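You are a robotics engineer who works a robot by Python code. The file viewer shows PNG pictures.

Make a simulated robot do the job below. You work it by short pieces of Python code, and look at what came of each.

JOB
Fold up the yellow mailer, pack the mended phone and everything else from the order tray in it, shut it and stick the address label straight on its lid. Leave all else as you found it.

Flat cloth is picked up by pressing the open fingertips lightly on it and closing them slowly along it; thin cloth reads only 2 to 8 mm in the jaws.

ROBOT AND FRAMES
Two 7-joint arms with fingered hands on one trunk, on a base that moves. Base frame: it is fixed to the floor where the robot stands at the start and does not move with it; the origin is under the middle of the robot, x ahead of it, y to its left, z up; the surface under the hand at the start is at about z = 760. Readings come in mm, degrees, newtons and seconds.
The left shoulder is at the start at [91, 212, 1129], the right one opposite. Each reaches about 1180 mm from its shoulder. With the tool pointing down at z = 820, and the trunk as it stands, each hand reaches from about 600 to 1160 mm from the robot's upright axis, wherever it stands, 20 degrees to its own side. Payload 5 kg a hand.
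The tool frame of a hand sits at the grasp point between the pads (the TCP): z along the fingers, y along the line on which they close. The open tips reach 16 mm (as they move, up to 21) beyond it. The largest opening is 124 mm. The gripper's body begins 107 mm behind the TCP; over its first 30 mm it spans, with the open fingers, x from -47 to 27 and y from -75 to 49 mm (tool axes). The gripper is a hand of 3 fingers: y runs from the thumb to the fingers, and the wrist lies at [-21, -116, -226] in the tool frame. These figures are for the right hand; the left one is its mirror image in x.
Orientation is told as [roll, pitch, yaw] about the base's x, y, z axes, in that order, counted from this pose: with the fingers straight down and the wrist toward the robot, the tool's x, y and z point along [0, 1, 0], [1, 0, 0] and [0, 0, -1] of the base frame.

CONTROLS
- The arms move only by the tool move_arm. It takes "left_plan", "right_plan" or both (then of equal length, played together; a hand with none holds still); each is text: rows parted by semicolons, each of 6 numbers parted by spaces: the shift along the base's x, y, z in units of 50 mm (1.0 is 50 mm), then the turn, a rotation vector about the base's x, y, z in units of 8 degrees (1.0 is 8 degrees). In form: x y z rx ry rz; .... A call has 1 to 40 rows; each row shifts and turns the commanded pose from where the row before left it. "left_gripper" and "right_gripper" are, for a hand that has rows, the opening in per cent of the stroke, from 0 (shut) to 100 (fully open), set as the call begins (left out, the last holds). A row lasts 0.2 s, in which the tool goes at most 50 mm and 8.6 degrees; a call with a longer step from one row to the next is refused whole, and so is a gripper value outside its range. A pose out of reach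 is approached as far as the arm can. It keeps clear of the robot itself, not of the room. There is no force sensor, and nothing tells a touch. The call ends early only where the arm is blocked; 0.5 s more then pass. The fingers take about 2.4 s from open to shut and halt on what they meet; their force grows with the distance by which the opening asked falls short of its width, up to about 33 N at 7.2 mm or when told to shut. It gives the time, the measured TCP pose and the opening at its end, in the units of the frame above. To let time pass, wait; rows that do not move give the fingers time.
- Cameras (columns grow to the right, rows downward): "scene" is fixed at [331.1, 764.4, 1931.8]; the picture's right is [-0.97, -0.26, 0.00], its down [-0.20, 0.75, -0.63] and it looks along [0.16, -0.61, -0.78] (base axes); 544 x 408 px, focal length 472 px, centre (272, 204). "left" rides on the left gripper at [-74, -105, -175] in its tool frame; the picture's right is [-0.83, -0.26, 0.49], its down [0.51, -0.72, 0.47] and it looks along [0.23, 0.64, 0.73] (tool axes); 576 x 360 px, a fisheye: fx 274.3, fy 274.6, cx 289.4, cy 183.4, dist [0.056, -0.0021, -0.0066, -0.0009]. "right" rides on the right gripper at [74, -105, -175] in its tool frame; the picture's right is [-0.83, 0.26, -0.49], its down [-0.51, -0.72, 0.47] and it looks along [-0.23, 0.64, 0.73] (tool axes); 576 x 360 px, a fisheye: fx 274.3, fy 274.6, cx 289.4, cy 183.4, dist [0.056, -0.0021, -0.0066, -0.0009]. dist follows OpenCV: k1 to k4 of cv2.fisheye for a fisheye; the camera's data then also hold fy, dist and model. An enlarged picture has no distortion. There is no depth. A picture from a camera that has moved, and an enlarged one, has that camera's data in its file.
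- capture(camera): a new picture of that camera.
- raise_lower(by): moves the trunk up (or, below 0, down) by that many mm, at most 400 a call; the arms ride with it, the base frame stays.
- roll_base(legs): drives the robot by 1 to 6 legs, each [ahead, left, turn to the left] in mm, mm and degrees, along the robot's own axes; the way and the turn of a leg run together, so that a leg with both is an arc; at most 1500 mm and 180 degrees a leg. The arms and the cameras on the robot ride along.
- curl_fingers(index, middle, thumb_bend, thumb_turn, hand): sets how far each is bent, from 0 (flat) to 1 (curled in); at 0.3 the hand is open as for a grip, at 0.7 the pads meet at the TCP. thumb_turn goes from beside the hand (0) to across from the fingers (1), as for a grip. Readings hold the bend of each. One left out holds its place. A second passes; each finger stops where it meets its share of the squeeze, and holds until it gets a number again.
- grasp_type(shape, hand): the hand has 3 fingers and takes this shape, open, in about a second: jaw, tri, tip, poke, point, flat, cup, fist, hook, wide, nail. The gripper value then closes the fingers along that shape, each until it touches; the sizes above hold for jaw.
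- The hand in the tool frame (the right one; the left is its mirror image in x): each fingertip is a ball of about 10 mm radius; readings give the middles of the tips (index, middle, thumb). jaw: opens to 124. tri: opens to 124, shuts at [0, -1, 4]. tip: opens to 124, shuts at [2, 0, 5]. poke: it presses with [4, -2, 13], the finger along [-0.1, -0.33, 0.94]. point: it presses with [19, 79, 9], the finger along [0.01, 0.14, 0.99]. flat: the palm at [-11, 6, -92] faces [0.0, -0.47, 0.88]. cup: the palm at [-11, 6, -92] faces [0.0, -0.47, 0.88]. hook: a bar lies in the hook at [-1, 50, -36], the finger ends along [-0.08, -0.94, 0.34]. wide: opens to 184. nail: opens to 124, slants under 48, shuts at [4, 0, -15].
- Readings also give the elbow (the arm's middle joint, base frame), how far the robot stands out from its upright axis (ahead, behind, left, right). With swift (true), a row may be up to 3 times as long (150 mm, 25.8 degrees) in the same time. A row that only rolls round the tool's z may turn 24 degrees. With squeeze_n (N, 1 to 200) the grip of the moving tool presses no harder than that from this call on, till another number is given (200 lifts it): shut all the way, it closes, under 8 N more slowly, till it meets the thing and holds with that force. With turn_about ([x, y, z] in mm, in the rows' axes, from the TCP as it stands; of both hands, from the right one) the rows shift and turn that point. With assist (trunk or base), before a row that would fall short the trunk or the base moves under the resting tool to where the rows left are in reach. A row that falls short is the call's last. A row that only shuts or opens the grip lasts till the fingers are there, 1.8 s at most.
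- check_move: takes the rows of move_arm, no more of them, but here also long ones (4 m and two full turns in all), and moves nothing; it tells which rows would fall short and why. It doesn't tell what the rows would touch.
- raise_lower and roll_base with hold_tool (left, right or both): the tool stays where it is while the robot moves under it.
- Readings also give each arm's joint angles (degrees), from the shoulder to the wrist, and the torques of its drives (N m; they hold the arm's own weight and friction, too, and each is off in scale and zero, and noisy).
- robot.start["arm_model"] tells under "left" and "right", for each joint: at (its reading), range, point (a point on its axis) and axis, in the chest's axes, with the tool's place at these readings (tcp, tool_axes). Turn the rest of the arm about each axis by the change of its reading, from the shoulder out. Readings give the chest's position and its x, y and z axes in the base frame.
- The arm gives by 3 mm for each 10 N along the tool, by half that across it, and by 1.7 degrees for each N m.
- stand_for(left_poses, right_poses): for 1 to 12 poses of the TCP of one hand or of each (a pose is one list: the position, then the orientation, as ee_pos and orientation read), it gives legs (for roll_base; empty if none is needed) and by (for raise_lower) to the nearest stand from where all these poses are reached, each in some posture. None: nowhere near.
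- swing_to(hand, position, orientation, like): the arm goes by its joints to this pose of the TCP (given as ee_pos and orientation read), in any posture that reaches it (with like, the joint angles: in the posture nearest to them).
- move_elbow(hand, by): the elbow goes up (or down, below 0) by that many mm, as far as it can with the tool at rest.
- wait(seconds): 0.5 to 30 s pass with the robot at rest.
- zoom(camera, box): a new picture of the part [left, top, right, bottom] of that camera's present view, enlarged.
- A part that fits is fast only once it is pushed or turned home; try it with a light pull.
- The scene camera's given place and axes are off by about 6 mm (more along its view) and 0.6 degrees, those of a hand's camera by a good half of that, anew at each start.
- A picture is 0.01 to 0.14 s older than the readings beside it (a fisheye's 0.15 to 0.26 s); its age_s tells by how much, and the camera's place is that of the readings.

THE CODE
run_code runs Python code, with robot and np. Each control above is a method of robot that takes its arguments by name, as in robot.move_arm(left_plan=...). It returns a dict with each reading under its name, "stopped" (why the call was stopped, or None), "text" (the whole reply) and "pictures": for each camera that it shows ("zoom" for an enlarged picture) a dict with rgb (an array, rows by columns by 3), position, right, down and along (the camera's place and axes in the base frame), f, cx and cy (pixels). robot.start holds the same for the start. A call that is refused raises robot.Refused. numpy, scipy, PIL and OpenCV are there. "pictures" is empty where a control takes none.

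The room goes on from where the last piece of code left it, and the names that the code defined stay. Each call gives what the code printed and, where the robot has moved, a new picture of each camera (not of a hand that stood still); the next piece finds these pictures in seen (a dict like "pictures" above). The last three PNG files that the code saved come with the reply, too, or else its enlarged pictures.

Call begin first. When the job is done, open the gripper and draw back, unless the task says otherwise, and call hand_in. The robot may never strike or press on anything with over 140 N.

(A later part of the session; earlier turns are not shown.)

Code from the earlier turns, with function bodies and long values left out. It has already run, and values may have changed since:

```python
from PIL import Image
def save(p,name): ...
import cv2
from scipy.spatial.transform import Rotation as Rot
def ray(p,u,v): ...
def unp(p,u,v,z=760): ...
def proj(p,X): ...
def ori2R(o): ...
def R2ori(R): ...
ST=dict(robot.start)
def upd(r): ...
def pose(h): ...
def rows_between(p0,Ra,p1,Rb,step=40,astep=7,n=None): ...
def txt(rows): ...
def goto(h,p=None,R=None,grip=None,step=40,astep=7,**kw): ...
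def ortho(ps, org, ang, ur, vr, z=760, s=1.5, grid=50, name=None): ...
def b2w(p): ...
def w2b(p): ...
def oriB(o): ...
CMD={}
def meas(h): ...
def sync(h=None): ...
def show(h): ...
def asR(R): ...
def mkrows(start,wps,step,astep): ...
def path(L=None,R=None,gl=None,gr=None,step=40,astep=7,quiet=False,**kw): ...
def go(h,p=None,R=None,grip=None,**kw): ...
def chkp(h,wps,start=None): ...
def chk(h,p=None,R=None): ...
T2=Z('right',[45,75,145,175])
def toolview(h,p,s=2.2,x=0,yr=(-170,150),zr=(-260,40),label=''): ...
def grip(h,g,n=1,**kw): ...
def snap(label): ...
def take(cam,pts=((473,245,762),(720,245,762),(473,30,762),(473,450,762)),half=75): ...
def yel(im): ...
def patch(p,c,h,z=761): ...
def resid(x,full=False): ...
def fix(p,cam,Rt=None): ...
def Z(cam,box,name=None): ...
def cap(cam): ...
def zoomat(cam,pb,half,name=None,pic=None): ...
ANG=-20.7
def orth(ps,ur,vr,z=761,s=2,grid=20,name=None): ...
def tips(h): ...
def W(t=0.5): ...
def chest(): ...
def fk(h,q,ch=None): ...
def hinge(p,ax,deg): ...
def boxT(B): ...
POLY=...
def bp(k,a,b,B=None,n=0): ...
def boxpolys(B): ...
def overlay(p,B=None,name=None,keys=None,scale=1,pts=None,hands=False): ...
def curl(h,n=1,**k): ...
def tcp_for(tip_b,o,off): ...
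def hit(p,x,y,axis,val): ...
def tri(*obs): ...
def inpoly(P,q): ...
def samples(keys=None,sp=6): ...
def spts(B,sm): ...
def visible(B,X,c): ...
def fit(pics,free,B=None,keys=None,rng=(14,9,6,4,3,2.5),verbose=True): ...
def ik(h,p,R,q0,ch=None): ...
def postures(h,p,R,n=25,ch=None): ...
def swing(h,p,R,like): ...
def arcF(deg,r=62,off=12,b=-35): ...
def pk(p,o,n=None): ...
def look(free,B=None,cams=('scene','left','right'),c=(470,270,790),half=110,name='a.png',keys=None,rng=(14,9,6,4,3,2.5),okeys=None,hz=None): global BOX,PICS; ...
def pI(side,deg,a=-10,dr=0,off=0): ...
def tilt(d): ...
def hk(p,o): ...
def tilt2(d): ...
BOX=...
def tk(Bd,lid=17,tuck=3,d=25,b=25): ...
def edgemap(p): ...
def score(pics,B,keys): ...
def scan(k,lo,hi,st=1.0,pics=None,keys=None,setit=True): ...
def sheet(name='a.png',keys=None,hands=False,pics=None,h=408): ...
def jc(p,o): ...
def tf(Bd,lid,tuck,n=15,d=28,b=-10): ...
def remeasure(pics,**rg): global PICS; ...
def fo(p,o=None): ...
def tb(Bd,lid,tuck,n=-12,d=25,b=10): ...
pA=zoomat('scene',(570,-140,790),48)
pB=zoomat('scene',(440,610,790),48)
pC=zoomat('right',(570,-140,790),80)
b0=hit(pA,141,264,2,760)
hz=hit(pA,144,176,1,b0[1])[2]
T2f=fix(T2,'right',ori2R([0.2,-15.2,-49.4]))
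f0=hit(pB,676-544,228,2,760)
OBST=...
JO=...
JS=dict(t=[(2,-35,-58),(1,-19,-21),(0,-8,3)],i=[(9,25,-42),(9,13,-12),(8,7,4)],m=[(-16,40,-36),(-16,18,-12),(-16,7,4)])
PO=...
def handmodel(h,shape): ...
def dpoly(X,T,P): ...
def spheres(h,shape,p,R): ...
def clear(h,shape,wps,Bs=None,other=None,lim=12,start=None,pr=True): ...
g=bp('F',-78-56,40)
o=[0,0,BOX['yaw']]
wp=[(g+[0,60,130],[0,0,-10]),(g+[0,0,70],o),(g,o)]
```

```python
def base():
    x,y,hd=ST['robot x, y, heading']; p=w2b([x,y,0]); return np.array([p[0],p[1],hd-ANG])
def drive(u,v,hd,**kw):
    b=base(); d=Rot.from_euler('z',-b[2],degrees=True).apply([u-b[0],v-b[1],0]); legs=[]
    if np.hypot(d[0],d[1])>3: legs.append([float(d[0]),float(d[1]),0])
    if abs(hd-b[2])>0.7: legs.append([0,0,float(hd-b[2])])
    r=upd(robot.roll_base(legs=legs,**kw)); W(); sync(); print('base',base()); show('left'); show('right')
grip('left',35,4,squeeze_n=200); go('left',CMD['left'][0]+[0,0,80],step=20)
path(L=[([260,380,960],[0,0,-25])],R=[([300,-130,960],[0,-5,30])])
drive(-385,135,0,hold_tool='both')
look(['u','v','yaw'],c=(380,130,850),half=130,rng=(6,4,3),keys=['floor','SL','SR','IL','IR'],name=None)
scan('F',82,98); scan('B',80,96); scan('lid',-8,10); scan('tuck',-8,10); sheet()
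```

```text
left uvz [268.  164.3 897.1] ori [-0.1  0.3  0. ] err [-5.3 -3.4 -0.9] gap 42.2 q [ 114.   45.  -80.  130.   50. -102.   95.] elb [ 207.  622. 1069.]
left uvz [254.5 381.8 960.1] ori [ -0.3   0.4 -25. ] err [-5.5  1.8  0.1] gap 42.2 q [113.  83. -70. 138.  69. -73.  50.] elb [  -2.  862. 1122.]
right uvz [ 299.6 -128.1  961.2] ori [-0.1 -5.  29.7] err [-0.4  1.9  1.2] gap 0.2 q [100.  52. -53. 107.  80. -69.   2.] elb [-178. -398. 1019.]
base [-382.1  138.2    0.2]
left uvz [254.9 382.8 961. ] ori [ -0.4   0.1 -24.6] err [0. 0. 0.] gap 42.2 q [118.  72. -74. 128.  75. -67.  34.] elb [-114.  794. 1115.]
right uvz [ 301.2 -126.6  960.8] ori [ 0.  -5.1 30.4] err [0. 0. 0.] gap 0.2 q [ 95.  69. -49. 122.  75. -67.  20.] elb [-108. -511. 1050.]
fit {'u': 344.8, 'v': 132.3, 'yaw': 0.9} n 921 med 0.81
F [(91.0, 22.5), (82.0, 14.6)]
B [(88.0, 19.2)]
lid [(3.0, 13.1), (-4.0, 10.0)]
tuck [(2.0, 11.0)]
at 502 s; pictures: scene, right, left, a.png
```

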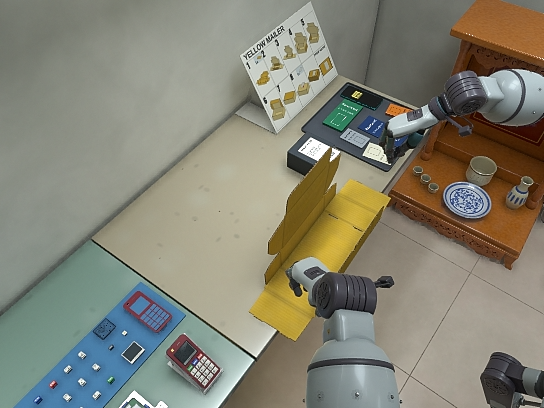

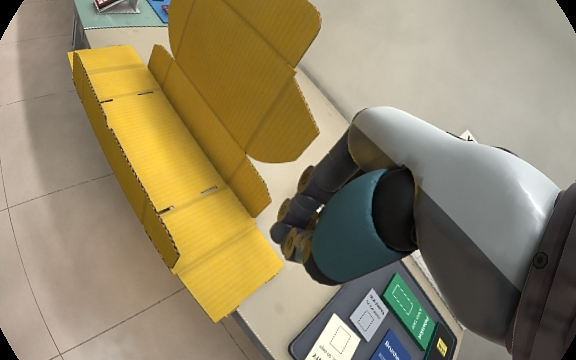

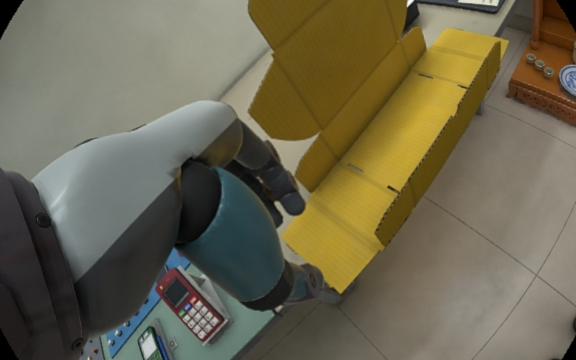

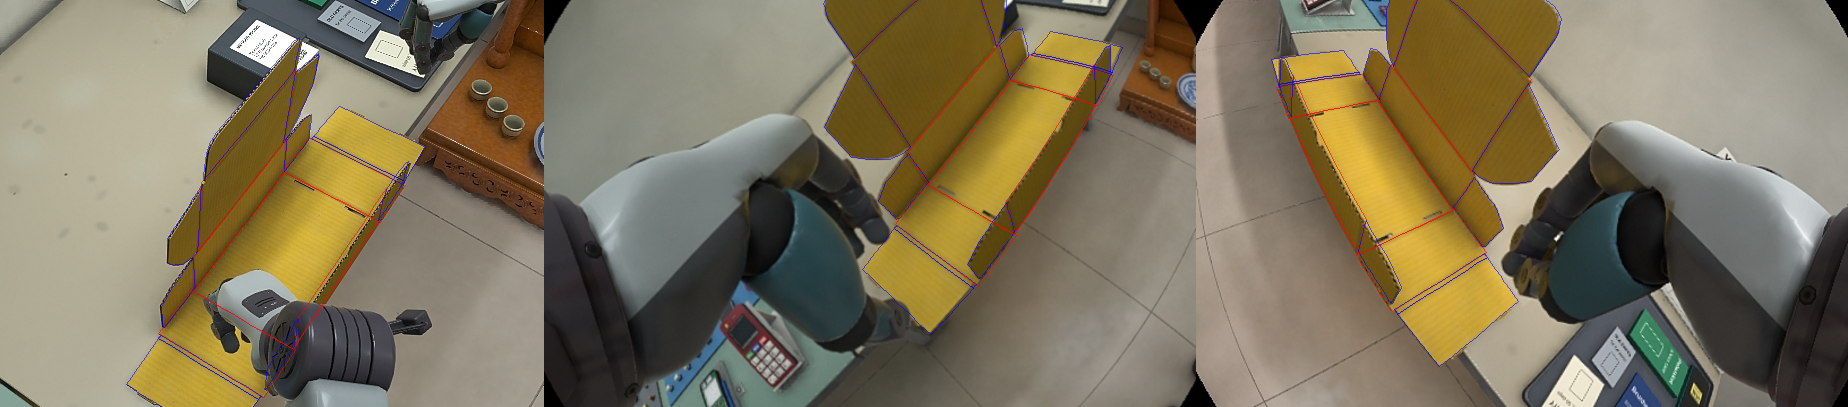

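```python
def bl(a,b,z):  # box-local point, z over the bench
    c,s=np.cos(np.radians(BOX['yaw'])),np.sin(np.radians(BOX['yaw'])); return np.array([BOX['u']+a*c-b*s,BOX['v']+a*s+b*c,760+z])
def PKh(h): return np.array([4.7 if h=='right' else -4.7,0.4,4.2])
def pkh(h,p,o): return (tcp_for(p,o,PKh(h)),o)
def earpt(which,side,th,r=60,z=42,off=12.5):
    s=1 if side=='L' else -1; f=-1 if which=='F' else 1; t=np.radians(th)
    a=f*78+r*(-f*np.sin(t))+off*f*np.cos(t); b=s*(120.7+r*np.cos(t)+off*np.sin(t)); return bl(a,b,z)
def earplan(which,side,peak=130):
    h='left' if side=='L' else 'right'; s=1 if side=='L' else -1; k='e'+which+side
    def o(th):
        if which=='F': return [0,-45,BOX['yaw']-s*(35+min(th,120)/120*45)]
        return [0,-48,BOX['yaw']-s*(92+min(th,120)/120*8)]
    ths=[0,15,30,45,60,75,90,105,118,peak]
    pre=[pkh(h,earpt(which,side,0,r=115,off=35,z=75),o(0)),pkh(h,earpt(which,side,0,r=62,off=28),o(0))]
    fold=[pkh(h,earpt(which,side,t,r=62 if t<70 else 58),o(t)) for t in ths]
    back=[pkh(h,earpt(which,side,t,r=58),o(t)) for t in (112,95,75)]+[pkh(h,bl(-20 if which=='F' else 15,s*200,80),o(75))]
    Bs=[BOX]*2+[dict(BOX,**{k:t}) for t in ths+[112,95,92,92]]
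    return h,pre,fold,back,Bs
def holdpose(h,a=22,b=0,yaw=40,pitch=-20):
    s=1 if h=='right' else -1; return bl(a,b,19),[0,pitch,BOX['yaw']+s*yaw]
hp,ho=holdpose('right',b=-10)
wpH=[(hp+[-40,-60,130],ho),(hp+[0,0,20],ho),(hp,ho)]
clear('right',0,wpH); print(chkp('right',wpH))
for w in 'BF':
    h,pre,fold,back,Bs=earplan(w,'L'); clear(h,'poke',pre+fold+back,Bs,other=(0,(hp,ho)),start=(pre[0][0],asR(pre[0][1]))); print(chkp(h,pre+fold+back))
```

```text
clear right {'floor': (0.5, 'ttip', 2), 'table': (2.9, 'ttip', 2)}
every row is in reach
clear left {'stand': (-30.6, 'wrist', 1), 'eBL': (-3.5, 'i2', 2), 'wL': (0.7, 'palm', 11)}
every row is in reach
clear left {'eFL': (0.1, 'itip', 12)}
every row is in reach
at 502 s; pictures: scene
```

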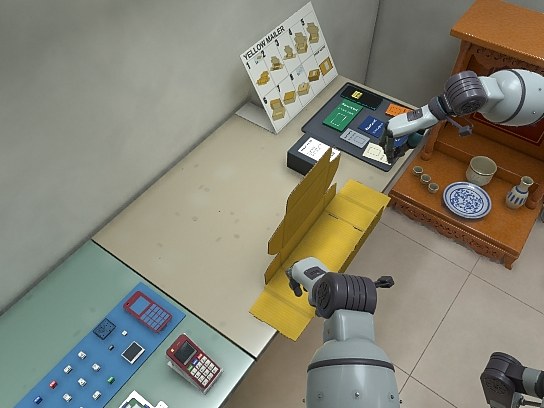

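```python
def earplan(which,side,peak=130,pt=-38,z=50,r0=64,yw=92):
    h='left' if side=='L' else 'right'; s=1 if side=='L' else -1; k='e'+which+side
    def o(th):
        if which=='F': return [0,-45,BOX['yaw']-s*(35+min(th,120)/120*45)]
        return [0,pt,BOX['yaw']-s*(yw+(88-yw)*min(th,90)/90)]
    zz=lambda t: 42 if which=='F' else z-(z-42)*min(t,90)/90
    ths=[0,15,30,45,60,75,90,105,118,peak]
    pre=[pkh(h,earpt(which,side,0,r=100,off=35,z=110),o(0)),pkh(h,earpt(which,side,0,r=r0+5,off=32,z=zz(0)),o(0))]
    fold=[pkh(h,earpt(which,side,t,r=r0 if t<70 else 60,z=zz(t),off=14),o(t)) for t in ths]
    back=[pkh(h,earpt(which,side,t,r=60,off=14),o(t)) for t in (112,95,75)]+[pkh(h,bl(-20 if which=='F' else 5,s*190,110),o(75))]
    Bs=[BOX]*2+[dict(BOX,**{k:t}) for t in ths+[112,95,92,92]]
    return h,pre,fold,back,Bs
for pt in(-32,-36,-40):
  for z in(44,52):
    for yw in (92,102):
        h,pre,fold,back,Bs=earplan('B','L',pt=pt,z=z,yw=yw); print(pt,z,yw,clear(h,'poke',pre+fold+back,Bs,other=(0,(hp,ho)),start=(pre[0][0],asR(pre[0][1])),lim=25,pr=False))
```

```text
-32 44 92 {'eBL': (-2.3, 'i2', 2), 'wL': (0.2, 'palm', 5), 'lid': (18.0, 'palm', 11)}
-32 44 102 {'eBL': (-1.8, 'i2', 2), 'wL': (-2.6, 'palm', 5), 'lid': (18.0, 'palm', 11)}
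-32 52 92 {'eBL': (-2.0, 'i2', 3), 'wL': (-1.8, 'm0', 4), 'lid': (18.0, 'palm', 11)}
-32 52 102 {'eBL': (-1.6, 'i2', 3), 'wL': (-3.9, 'm0', 4), 'lid': (18.0, 'palm', 11)}
-36 44 92 {'eBL': (-2.2, 'i2', 2), 'stand': (22.9, 'wrist', 1), 'wL': (5.9, 'm0', 5), 'lid': (19.3, 'palm', 11)}
-36 44 102 {'eBL': (-1.5, 'i2', 2), 'wL': (3.6, 'm0', 5), 'lid': (19.3, 'palm', 11)}
-36 52 92 {'eBL': (-1.9, 'i2', 2), 'wL': (3.8, 'm0', 5), 'lid': (19.3, 'palm', 11)}
-36 52 102 {'eBL': (-1.2, 'i2', 2), 'wL': (1.5, 'm0', 5), 'lid': (19.3, 'palm', 11)}
-40 44 92 {'eBL': (-2.2, 'i2', 2), 'stand': (5.2, 'wrist', 1), 'wL': (10.4, 'm1', 5), 'lid': (22.3, 'palm', 11)}
-40 44 102 {'eBL': (-1.2, 'i2', 2), 'stand': (8.1, 'wrist', 3), 'wL': (8.9, 'm0', 5), 'lid': (22.3, 'palm', 11)}
-40 52 92 {'eBL': (-1.7, 'i2', 2), 'stand': (11.6, 'wrist', 4), 'wL': (7.7, 'm1', 4), 'lid': (22.3, 'palm', 11)}
-40 52 102 {'eBL': (-0.9, 'i2', 2), 'stand': (13.1, 'wrist', 4), 'wL': (6.0, 'm1', 4), 'lid': (22.3, 'palm', 11)}
at 502 s; pictures: none, as the robot has not moved
```

```python
path(R=wpH[:2],step=25); go('right',hp-[0,0,6],ho,step=6)
upd(robot.grasp_type(shape='poke',hand='left')); W(1.5); print(ST['left_fingertips'])
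h,pre,fold,back,Bs=earplan('B','L',pt=-36,z=44,yw=96)
via=[(pre[0][0]+[-120,20,90],[0,-25,-70])]
clear('left','poke',via+pre,other=(0,),lim=25)
path(L=via+pre,step=30); W()
PICS=[zoomat('scene',(400,280,800),70),cap('left'),cap('right')]; sheet(hands=True)
path(L=fold[:5],step=10); W(); print(ST['left_fingertips'])
PICS=[zoomat('scene',(400,280,800),70),cap('left'),cap('right')]; scan('B',82,104); scan('eBL',40,80); sheet('b.png',hands=True)
```

```text
right uvz [368.5 123.6 796.8] ori [ -0.2 -19.8  40.9] err [ 1.6  1.  -2.2] gap 0.2 q [ 83.  43. -59. 114.  41. -49.  26.] elb [  -2. -378.  894.]
right uvz [367.2 124.2 775.6] ori [ -0.2 -20.   40.9] err [0.3 1.6 2.6] gap 0.2 q [ 81.  43. -59. 114.  40. -47.  26.] elb [  -7. -377.  885.]
[[-4.9, 0.9, 4.2], [13.9, -3.5, -57.4], [-9.0, -4.9, -50.1]]
clear left {'wL': (23.1, 'm1', 1), 'eBL': (16.1, 'i2', 2), 'stand': (23.7, 'wrist', 2)}
left uvz [456.4 325.4 806.9] ori [  0. -36. -95.] err [-0.1 -0.7 -0.3] gap 0.0 q [ 97.  38. -62.  57. 140. -81. -91.] elb [ 63. 621. 963.]
left uvz [378.5 300.  804.4] ori [  0.2 -35.8 -90. ] err [ 2.2 -0.4 -1.4] gap 0.0 q [ 89.  49. -61.  81. 140. -64. -84.] elb [-11. 694. 947.]
[[-3.5, 5.6, 5.9], [13.9, -3.5, -57.4], [-9.1, -4.2, -50.1]]
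B [(91.0, 9.1), (104.0, 7.7)]
eBL [(60.0, 17.2), (65.0, 16.3), (42.0, 10.8)]
at 518 s; pictures: scene, right, left, a.png, b.png
```

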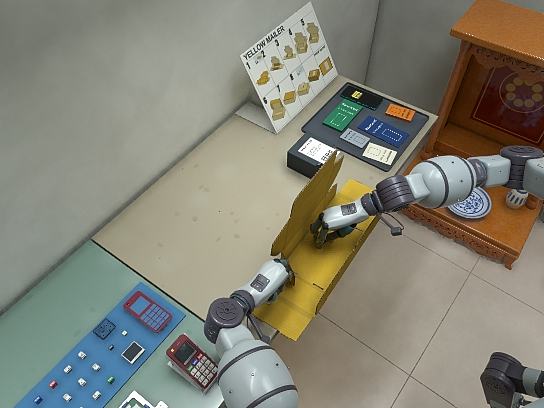

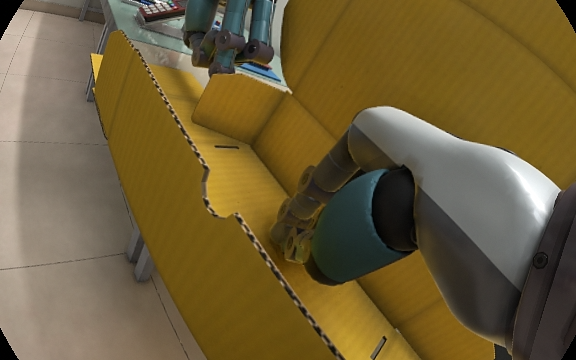

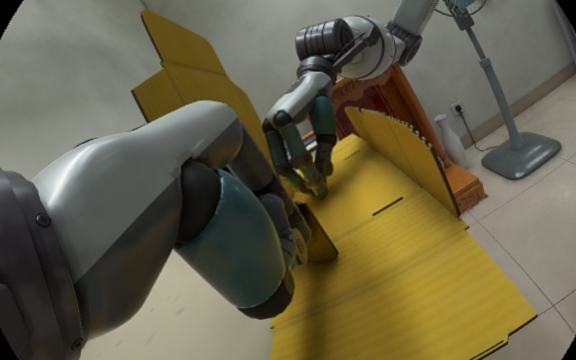

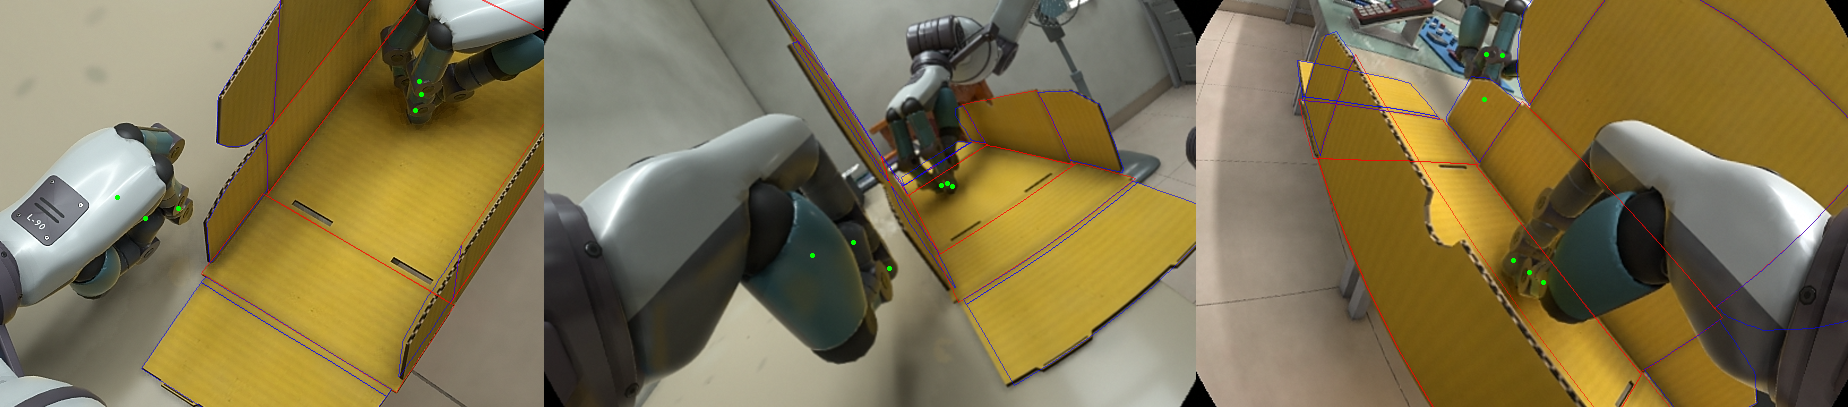

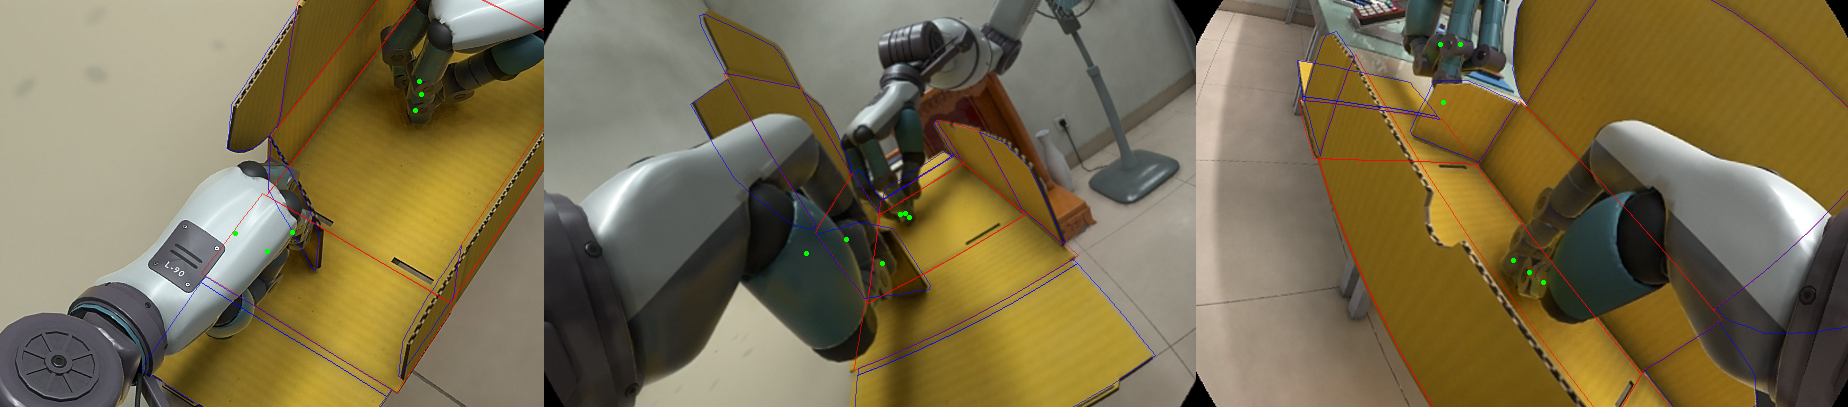

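```python
def pics(c,half=70): return [zoomat('scene',c,half),cap('left'),cap('right')]
path(L=fold[5:],step=10); W(); print(ST['left_fingertips'])
PICS=pics((380,250,800)); BOX['eBL']=125; scan('B',80,100); scan('eBL',105,140); sheet(hands=True)
path(L=back,step=15); W(1)
PICS=pics((380,250,800)); BOX['eBL']=92; scan('B',78,100); scan('eBL',75,110); scan('lid',-8,12); sheet('b.png',hands=True)
```

```text
left uvz [371.9 227.9 803.6] ori [  0.2 -35.8 -87.3] err [ 1.1 -0.7 -1.6] gap 0.0 q [ 90.  47. -64.  87. 137. -54. -79.] elb [  1. 681. 943.]
[[-3.6, 1.4, 4.4], [13.9, -3.5, -57.4], [-9.1, -4.2, -50.1]]
B [(84.0, 8.7)]
eBL [(127.0, 12.2), (110.0, 9.0), (112.0, 9.0)]
left uvz [353.  323.8 870.9] ori [  0.2 -35.9 -88.6] err [ 1.8 -1.5 -2.3] gap 0.0 q [ 92.  56. -60.  89. 142. -62. -79.] elb [-39. 726. 983.]
B [(87.0, 9.4), (95.0, 9.0)]
eBL [(86.0, 17.4), (98.0, 10.2), (101.0, 10.1)]
lid [(3.0, 7.5)]
at 525 s; pictures: scene, left, a.png, b.png
```

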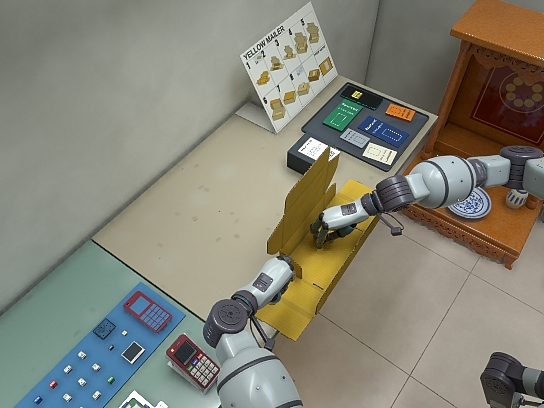

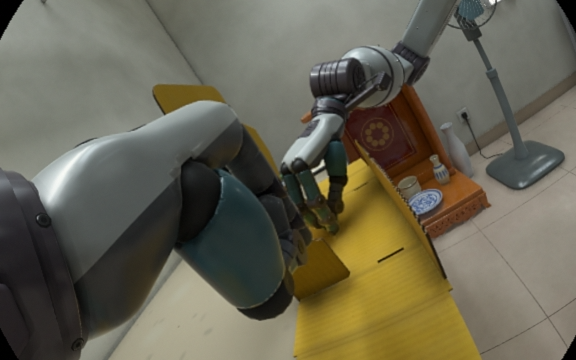

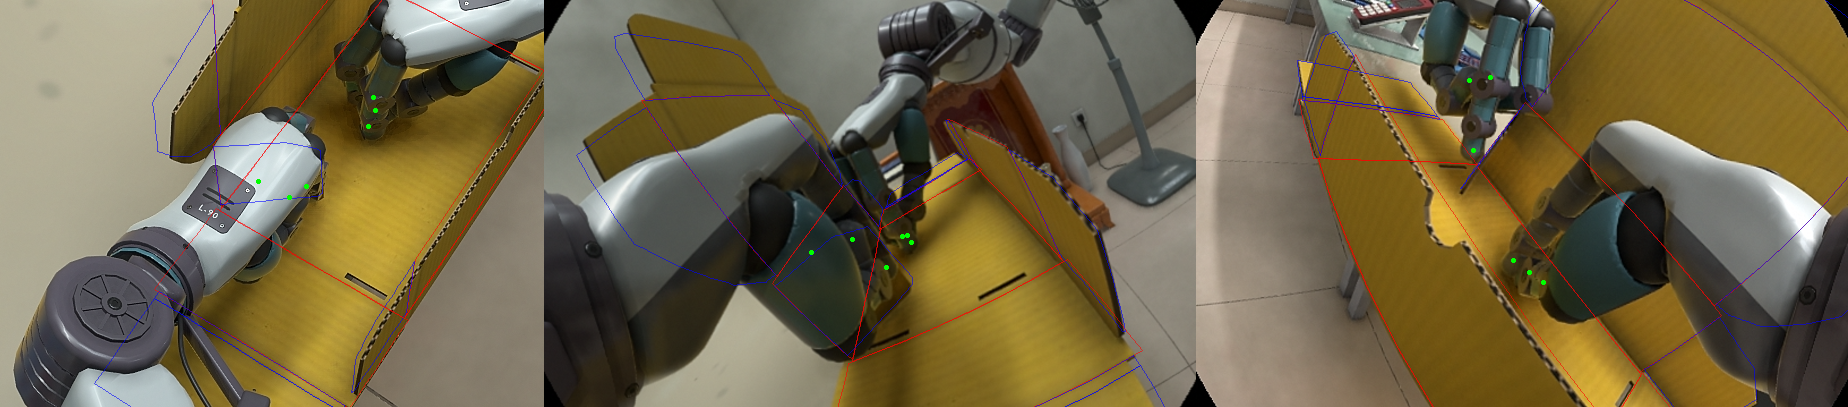

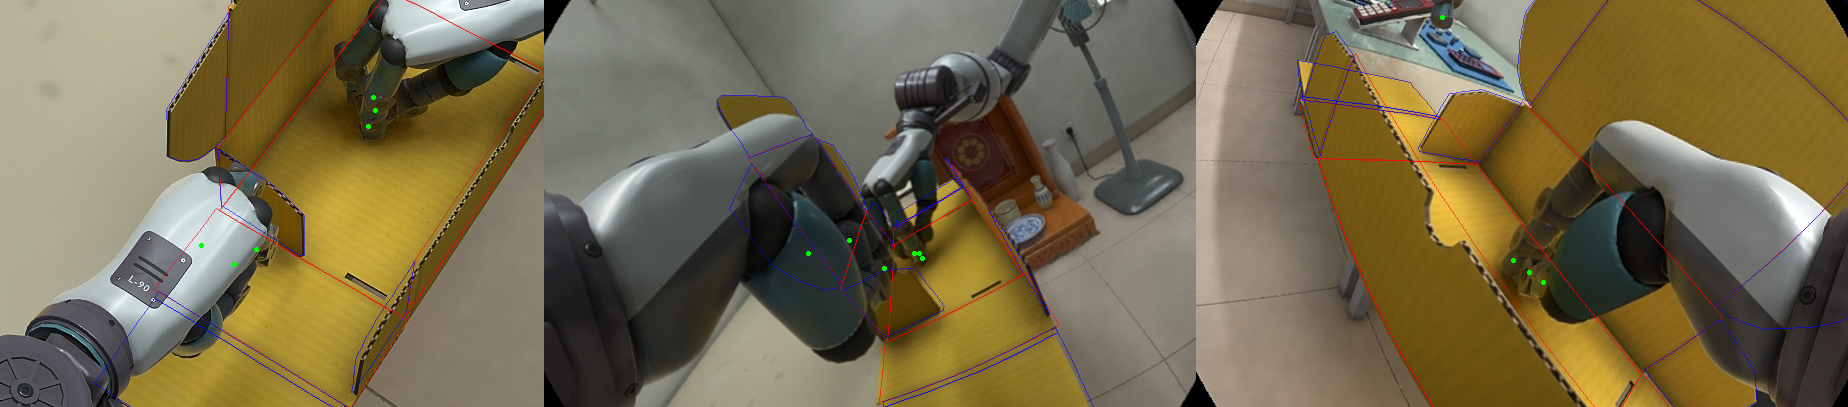

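```python
def earagain(which,side,peak):
    h='left' if side=='L' else 'right'; s=1 if side=='L' else -1; k='e'+which+side
    o=[0,-38,BOX['yaw']-s*82]
    ths=[75,90,105,118,128,peak,125,110,95,78]
    wp=[pkh(h,earpt(which,side,t,r=60,off=14),o) for t in ths]+[pkh(h,bl(-20 if which=='F' else 5,s*190,110),o)]
    return h,wp,[dict(BOX,**{k:max(t,88)}) for t in ths+[88]]
h,wp,Bs=earagain('B','L',137); clear(h,'poke',wp,Bs,other=(0,))
path(L=wp[:6],step=12); path(L=wp[6:],step=12); W(1)
PICS=pics((380,250,800)); scan('B',78,100); scan('eBL',75,110)
h,pre,fold,back,Bs=earplan('F','L',peak=136)
via=[(CMD['left'][0]+[-60,50,40],[0,-40,-60])]
clear(h,'poke',via+pre+fold+back,[BOX]+Bs,other=(0,)); print(chkp(h,via+pre+fold+back))
path(L=via+pre,step=25); path(L=fold,step=10); W()
PICS=pics((340,250,800)); BOX['eFL']=130; scan('F',80,100); scan('eFL',115,145); sheet(hands=True)
path(L=back,step=12); W(1)
PICS=pics((340,250,800)); BOX['eFL']=92; scan('F',80,100); scan('eFL',75,110); scan('eBL',75,110); sheet('b.png',hands=True)
```

```text
clear left {'eBL': (2.1, 'itip', 1)}
left uvz [375.2 221.1 803.6] ori [  0.  -37.9 -80.9] err [ 0.8 -1.6 -1.5] gap 0.0 q [ 88.  49. -63.  91. 137. -46. -77.] elb [-12. 691. 936.]
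left uvz [353.2 326.2 871.3] ori [  0.1 -37.9 -80.9] err [ 2.4  0.3 -1.8] gap 0.0 q [ 88.  59. -58.  94. 143. -53. -77.] elb [-66. 742. 980.]
B [(84.0, 10.4)]
eBL [(92.0, 19.0), (109.0, 10.5)]
clear left {'eFL': (1.3, 'itip', 13), 'eBL': (6.5, 'm2', 12)}
every row is in reach
left uvz [233.3 323.9 802.8] ori [ -0.3 -45.2 -33.9] err [ 1.7 -2.  -1.9] gap 0.0 q [ 44.  73. -41. 132. 142.  18. -83.] elb [-243.  801.  971.]
left uvz [322.5 223.  803.8] ori [  0.2 -45.1 -78.9] err [ 1.4 -0.2 -0.9] gap 0.0 q [ 72.  50. -48.  99. 136. -44. -78.] elb [-78. 700. 880.]
F [(89.0, 14.6), (87.0, 14.5), (80.0, 10.2)]
eFL [(132.0, 17.9), (115.0, 11.2)]
left uvz [325.4 326.  873.4] ori [ -0.1 -45.  -62.1] err [ 1.1 -1.   0.7] gap 0.0 q [ 67.  64. -41. 110. 138. -30. -72.] elb [-150.  770.  950.]
F [(89.0, 16.2), (80.0, 10.2)]
eFL [(90.0, 20.0), (103.0, 14.4)]
eBL [(92.0, 20.3), (75.0, 11.3)]
at 545 s; pictures: scene, left, a.png, b.png
```

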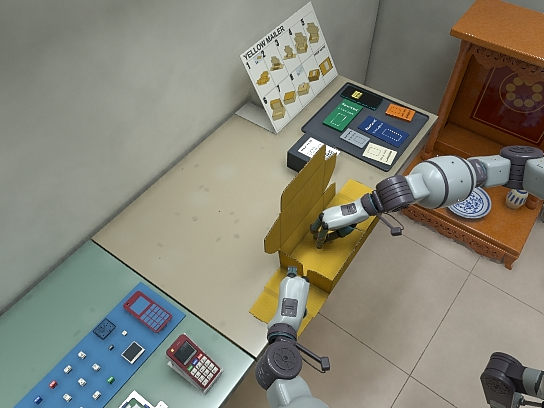

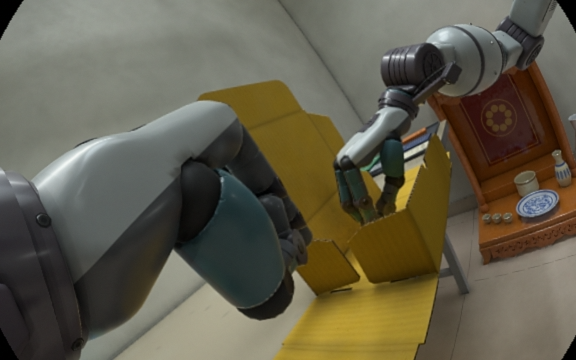

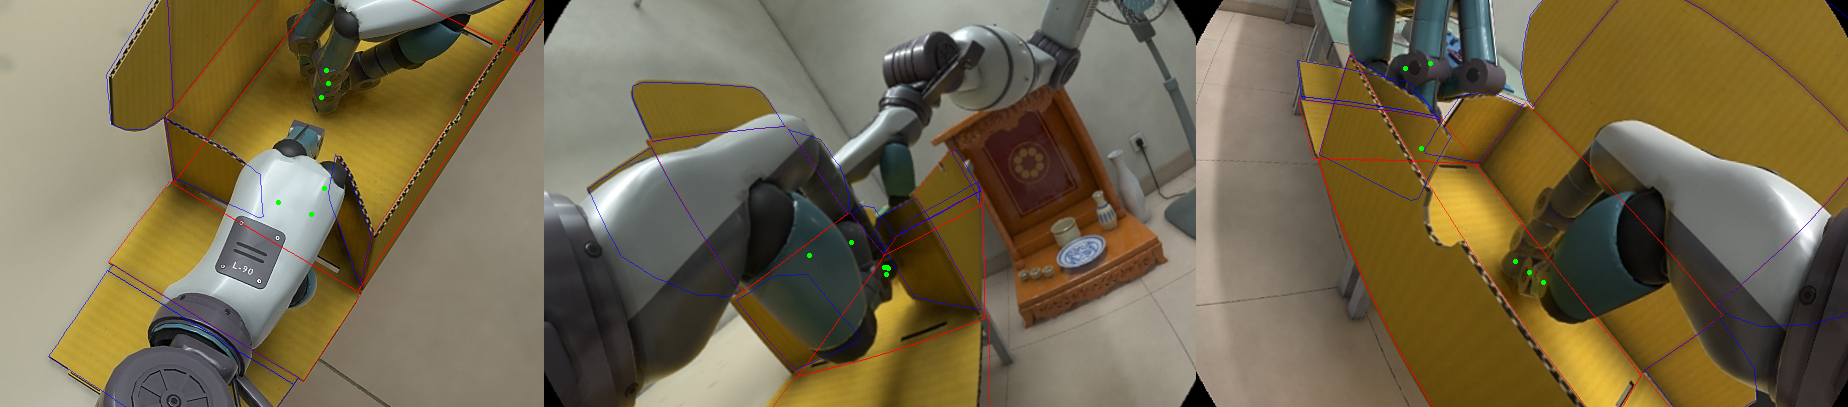

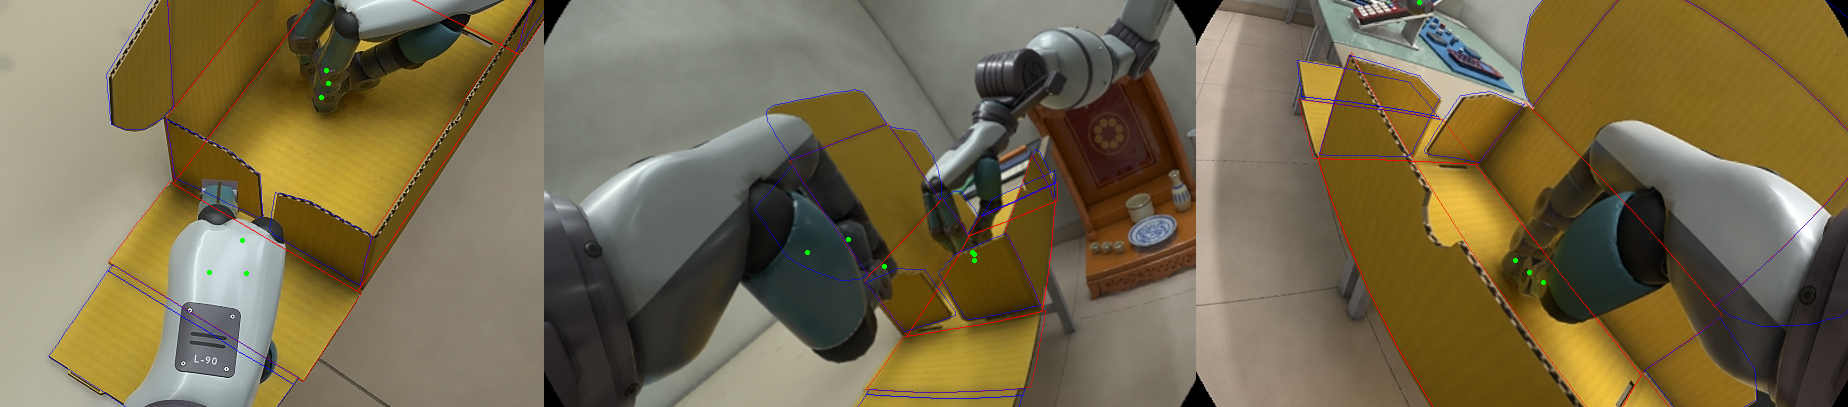

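```python
go('left',bl(-60,230,170),[0,-25,-40]); upd(robot.grasp_type(shape='jaw',hand='left')); grip('left',0,8); grip('left',0,3)
wp=[(hp+[-5,0,30],ho),(hp+[-45,-60,150],ho),(bl(-70,-230,180),[0,-25,40])]
clear('right',0,wp,other=(0,)); path(R=wp,step=25)
hp,ho=holdpose('left',b=10)
wpH=[(hp+[-45,60,150],ho),(hp+[0,0,25],ho)]
clear('left',0,wpH,other=(0,)); path(L=wpH,step=25); go('left',hp-[0,0,7],ho,step=6)
upd(robot.grasp_type(shape='poke',hand='right')); W(1.5)
look(['u','v','yaw'],c=(380,100,820),half=110,rng=(6,4,3),keys=['floor','SL','SR','IL','IR'],name=None)
scan('F',82,98); scan('B',78,96); scan('lid',-8,10); sheet()
for yw in(85,90):
    h,pre,fold,back,Bs=earplan('B','R',pt=-36,z=44,yw=yw,peak=125); clear(h,'poke',pre+fold+back,Bs,other=(0,),lim=25); print(chkp(h,pre+fold+back))
```

```text
left uvz [281.1 361.6 929. ] ori [  0.  -25.3 -39.6] err [ 0.2  0.4 -1. ] gap 0.0 q [ 95.  79. -64. 129.  68. -30.  17.] elb [-182.  812. 1079.]
clear right {'floor': (3.5, 'ttip', 0), 'table': (5.9, 'ttip', 0)}
right uvz [279.5 -98.6 939.5] ori [ -0.1 -24.8  39.8] err [ 0.9  0.3 -0.5] gap 0.2 q [ 81.  79. -47. 129.  73. -33.  13.] elb [-190. -540. 1066.]
clear left {}
left uvz [365.2 142.2 801.7] ori [  0.2 -20.  -39.2] err [-1.4 -0.5 -2.3] gap 0.0 q [ 92.  44. -70. 115.  37. -46.  37.] elb [ 18. 658. 939.]
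left uvz [364.9 142.5 780.1] ori [  0.1 -20.4 -39.2] err [-1.7 -0.2  8.1] gap 0.0 q [ 89.  44. -70. 114.  35. -44.  37.] elb [ 13. 661. 927.]
fit {'u': 344.4, 'v': 130.8, 'yaw': 1.1} n 696 med 0.8
F [(89.0, 18.9)]
B [(84.0, 17.5)]
lid [(4.0, 11.3), (-7.0, 7.7)]
clear right {'wR': (9.6, 'm0', 4), 'label': (-0.8, 'm2', 1), 'eBR': (-7.0, 'i2', 2), 'printer': (18.4, 'm2', 1)}
every row is in reach
clear right {'wR': (8.4, 'm0', 4), 'label': (-1.4, 'm2', 1), 'eBR': (-6.7, 'i2', 2), 'printer': (16.5, 'm2', 1)}
every row is in reach
at 566 s; pictures: scene, right, left, a.png
```

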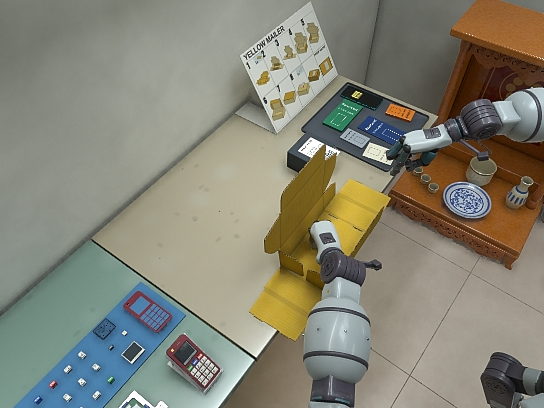

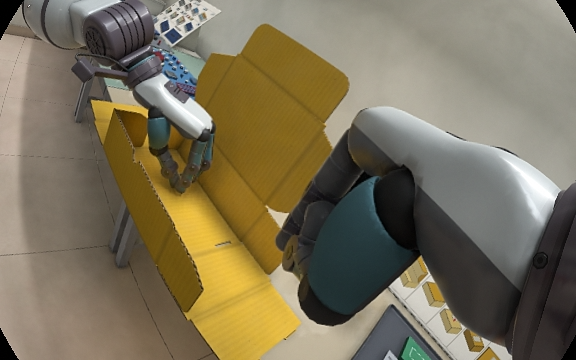

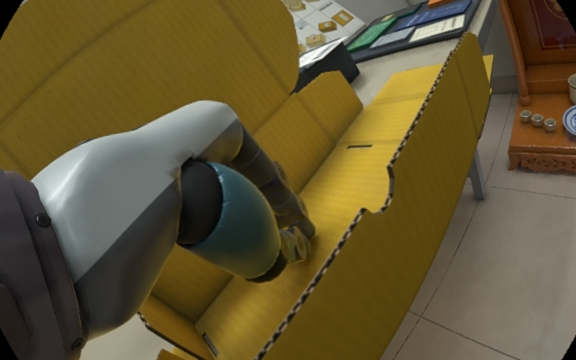

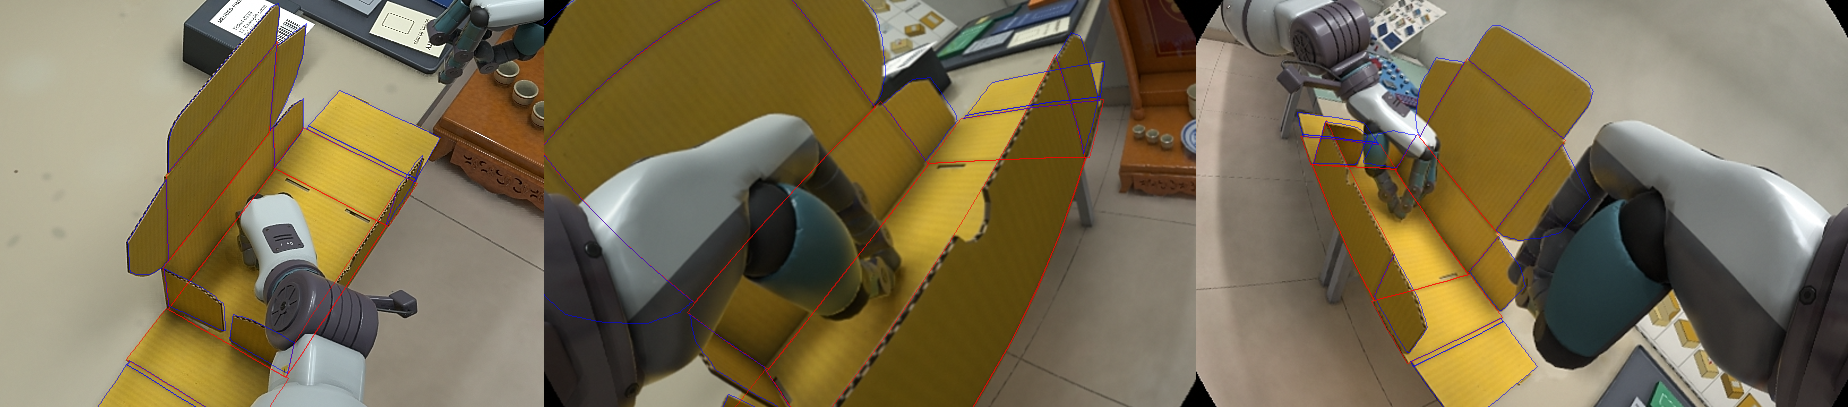

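```python
go('left',hp-[0,0,5],ho,step=6)
h,pre,fold,back,Bs=earplan('B','R',pt=-36,z=46,yw=88,peak=118)
o=pre[0][1]
pre=[pkh(h,bl(30,-225,110),o),pkh(h,bl(45,-216,64),o),pkh(h,bl(103,-214,64),o),pkh(h,bl(104,-186,52),o)]
_,wp2,Bs2=earagain('B','R',138)
fold=fold[:6]+wp2[1:6]; back=wp2[6:]
Bs=[BOX]*4+Bs[2:8]+Bs2[1:]
for i in range(1,len(pre)+3):
    allw=pre+fold+back; print(i,clear(h,'poke',[allw[i]],[Bs[i]],start=(allw[i-1][0],asR(allw[i-1][1])),lim=25,pr=False))
clear(h,'poke',pre+fold+back,Bs,other=(0,),lim=25); print(chkp(h,pre+fold+back))
```

```text
left uvz [365.1 142.3 780.2] ori [  0.1 -20.3 -39.2] err [-1.5 -0.3  6.2] gap 0.0 q [ 89.  44. -70. 114.  35. -44.  37.] elb [ 11. 661. 926.]
1 {}
2 {'eBR': (7.1, 'itip', 0), 'wR': (23.4, 'm1', 0), 'label': (10.8, 'm2', 0)}
3 {'eBR': (5.2, 'i2', 0), 'label': (5.8, 'm2', 0), 'wR': (17.7, 'palm', 0), 'printer': (24.9, 'm2', 0)}
4 {'eBR': (-7.0, 'i2', 0), 'wR': (15.2, 'palm', 0), 'label': (10.7, 'm2', 0)}
5 {'eBR': (-5.6, 'i2', 0), 'wR': (10.2, 'm0', 0), 'label': (21.4, 'm2', 0)}
6 {'eBR': (-3.8, 'i2', 0), 'wR': (8.1, 'm0', 0)}
clear right {'eBR': (-7.0, 'i2', 4), 'wR': (8.1, 'm0', 6), 'label': (5.8, 'm2', 3), 'printer': (24.9, 'm2', 3), 'lid': (24.8, 'm1', 14)}
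every row is in reach
at 566 s; pictures: scene
```

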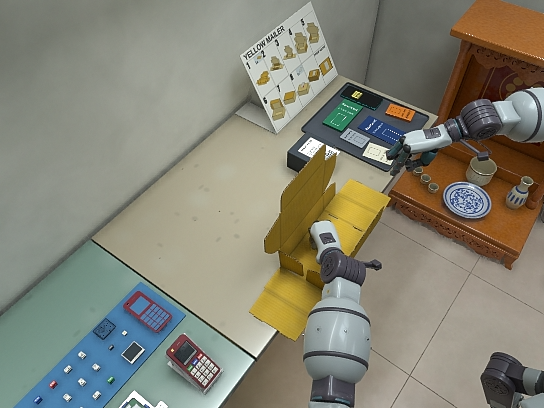

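```python
pre[3]=pkh(h,bl(102,-186,60),o); fold[0]=pkh(h,earpt('B','R',0,r=62,z=54,off=17),o)
clear(h,'poke',pre+fold[:3],Bs[:7],lim=25)
path(R=pre[:2],step=25); path(R=pre[2:],step=10); W()
PICS=[zoomat('scene',(450,-70,820),55),cap('left'),cap('right')]; sheet(hands=True)
path(R=fold,step=10); W(); BOX['eBR']=132
PICS=pics((380,20,800)); scan('eBR',115,145)
path(R=back,step=12); W(1)
PICS=pics((380,20,800)); BOX['eBR']=92; scan('B',78,100); scan('eBR',75,110); sheet('b.png',hands=True)
```

```text
clear right {'eBR': (-5.7, 'i2', 5), 'wR': (8.1, 'm0', 6), 'label': (9.8, 'm2', 3)}
right uvz [399.3 -85.8 826.5] ori [ -0.3 -36.   89.3] err [ 1.   1.3 -0.7] gap 0.2 q [ 83.  47. -43.  76. 131. -76. -80.] elb [ -15. -404.  916.]
right uvz [453.6 -55.5 822.6] ori [ -0.1 -35.9  89.3] err [-1.1  0.4 -0.6] gap 0.2 q [ 88.  39. -45.  65. 128. -78. -81.] elb [  39. -354.  919.]
right uvz [379.5  44.  806.4] ori [ -0.2 -37.7  83.2] err [1.6 1.5 1.3] gap 0.2 q [ 78.  44. -46.  89. 125. -56. -71.] elb [ -24. -386.  882.]
eBR [(136.0, 14.4), (131.0, 13.5), (118.0, 10.9)]
right uvz [357.9 -63.3 872.6] ori [ -0.3 -37.7  83.2] err [ 0.4 -0.8 -0.5] gap 0.2 q [ 78.  54. -40.  91. 132. -63. -71.] elb [ -63. -443.  924.]
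B [(82.0, 14.5)]
eBR [(95.0, 21.3)]
at 583 s; pictures: scene, right, a.png, b.png
```

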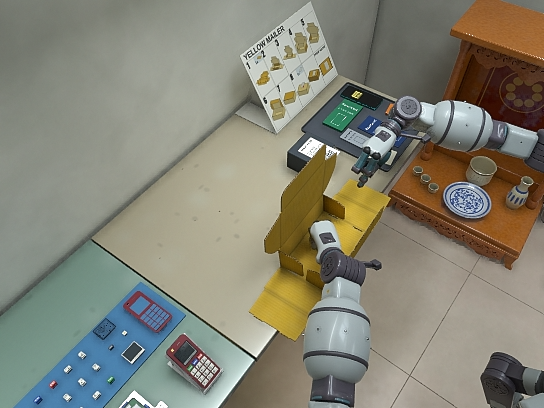

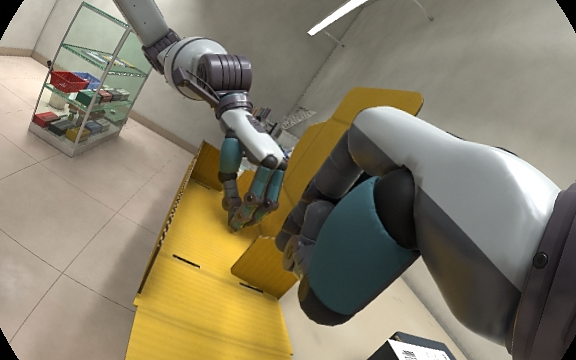

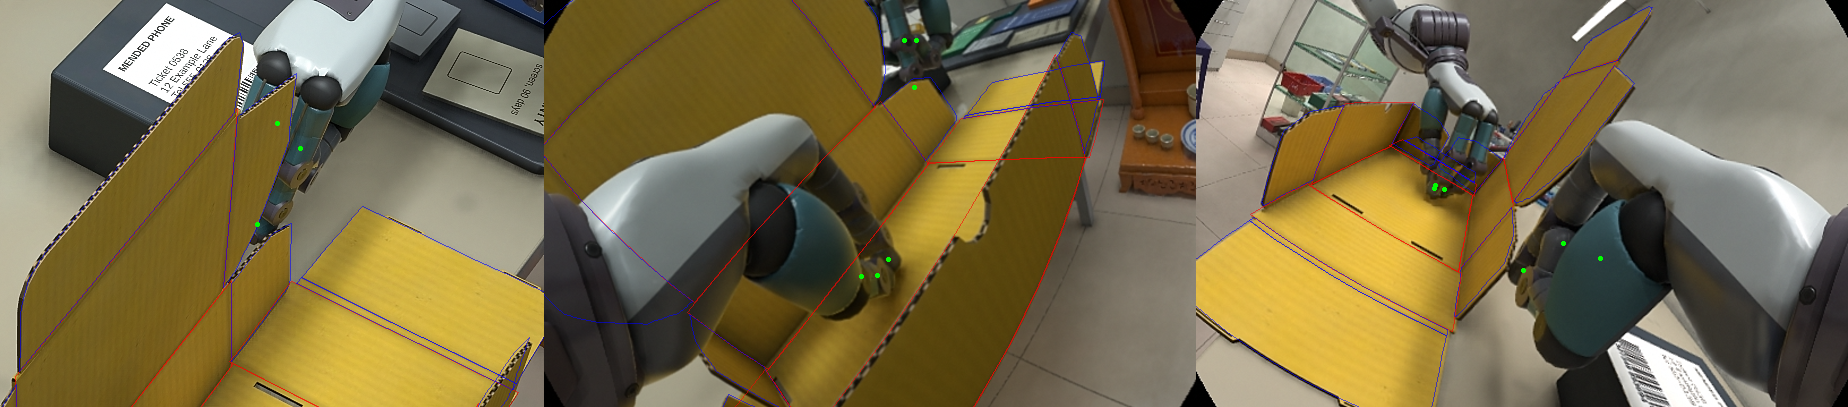

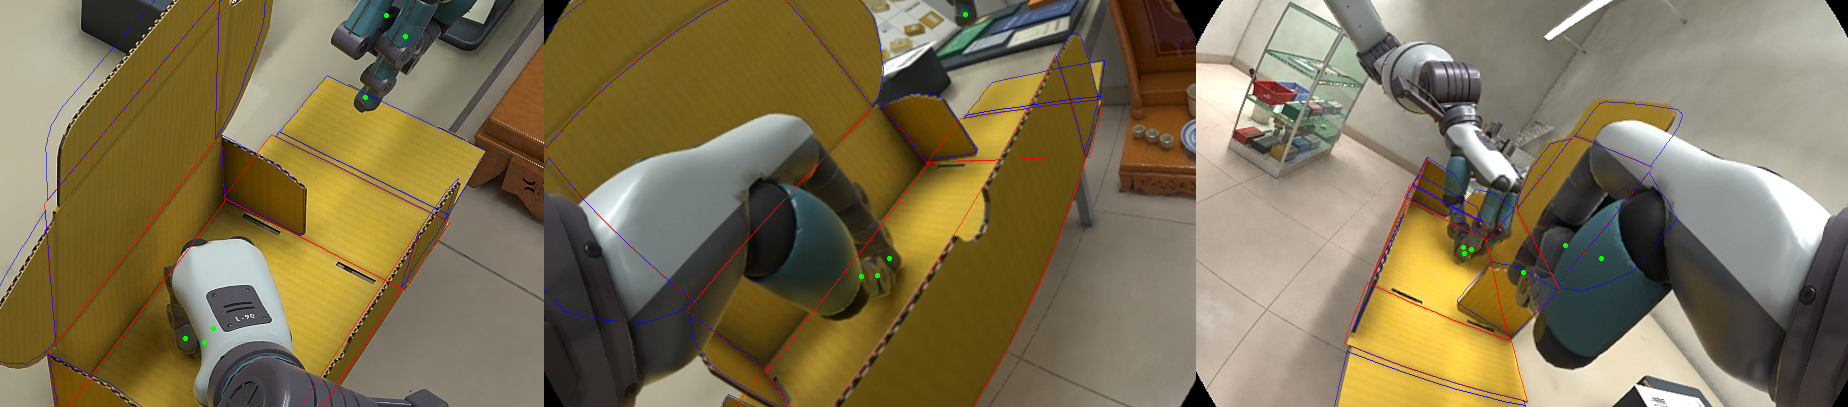

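```python
BOX['B']=84
h,pre,fold,back,Bs=earplan('F','R',peak=137)
via=[(CMD['right'][0]+[-60,-50,40],[0,-40,60])]
clear(h,'poke',via+pre+fold+back,[BOX]+Bs,other=(0,)); c=chkp(h,via+pre+fold+back); print(c)
if c.startswith('every'):
    path(R=via+pre,step=25); path(R=fold,step=10); W()
    path(R=back,step=12); go('right',bl(-40,-230,190),[0,-20,50]); W(1)
    PICS=pics((350,130,800),90); BOX['eFR']=92; scan('F',80,100); scan('B',78,96); scan('lid',-8,10); scan('eFR',75,110); scan('eBR',75,110); scan('eFL',75,110); scan('eBL',75,110); sheet('b.png',hands=True)
```

```text
clear right {'eFR': (1.3, 'itip', 4), 'eBR': (8.0, 'm1', 12)}
every row is in reach
right uvz [236.8 -65.5 802.8] ori [  0.  -45.   36.4] err [-1.6  1.2 -1.9] gap 0.2 q [ 37.  74. -32. 130. 140.  12. -79.] elb [-253. -530.  975.]
right uvz [323.2  40.4 807. ] ori [ -0.4 -45.   81.2] err [-0.2  0.4  2.3] gap 0.2 q [ 72.  51. -47.  98. 137. -47. -80.] elb [ -71. -428.  880.]
right uvz [333.7 -64.8 872. ] ori [ -0.5 -45.   64.5] err [ 2.7 -0.4 -0.7] gap 0.2 q [ 66.  64. -39. 107. 140. -34. -74.] elb [-146. -494.  945.]
right uvz [310.6 -99.5 947.7] ori [  0.1 -20.   49.9] err [ 1.7  0.4 -2.3] gap 0.2 q [ 97.  74. -60. 119.  96. -40. -12.] elb [-140. -525. 1072.]
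F [(88.0, 19.6), (80.0, 12.6)]
B [(84.0, 18.2)]
lid [(3.0, 10.0), (-7.0, 7.3)]
eFR [(90.0, 24.0), (102.0, 16.3)]
eBR [(93.0, 25.3)]
eFL [(92.0, 13.1), (89.0, 13.0), (104.0, 10.9)]
eBL [(91.0, 16.9), (103.0, 11.6), (100.0, 11.4)]
at 597 s; pictures: scene, right, b.png
```

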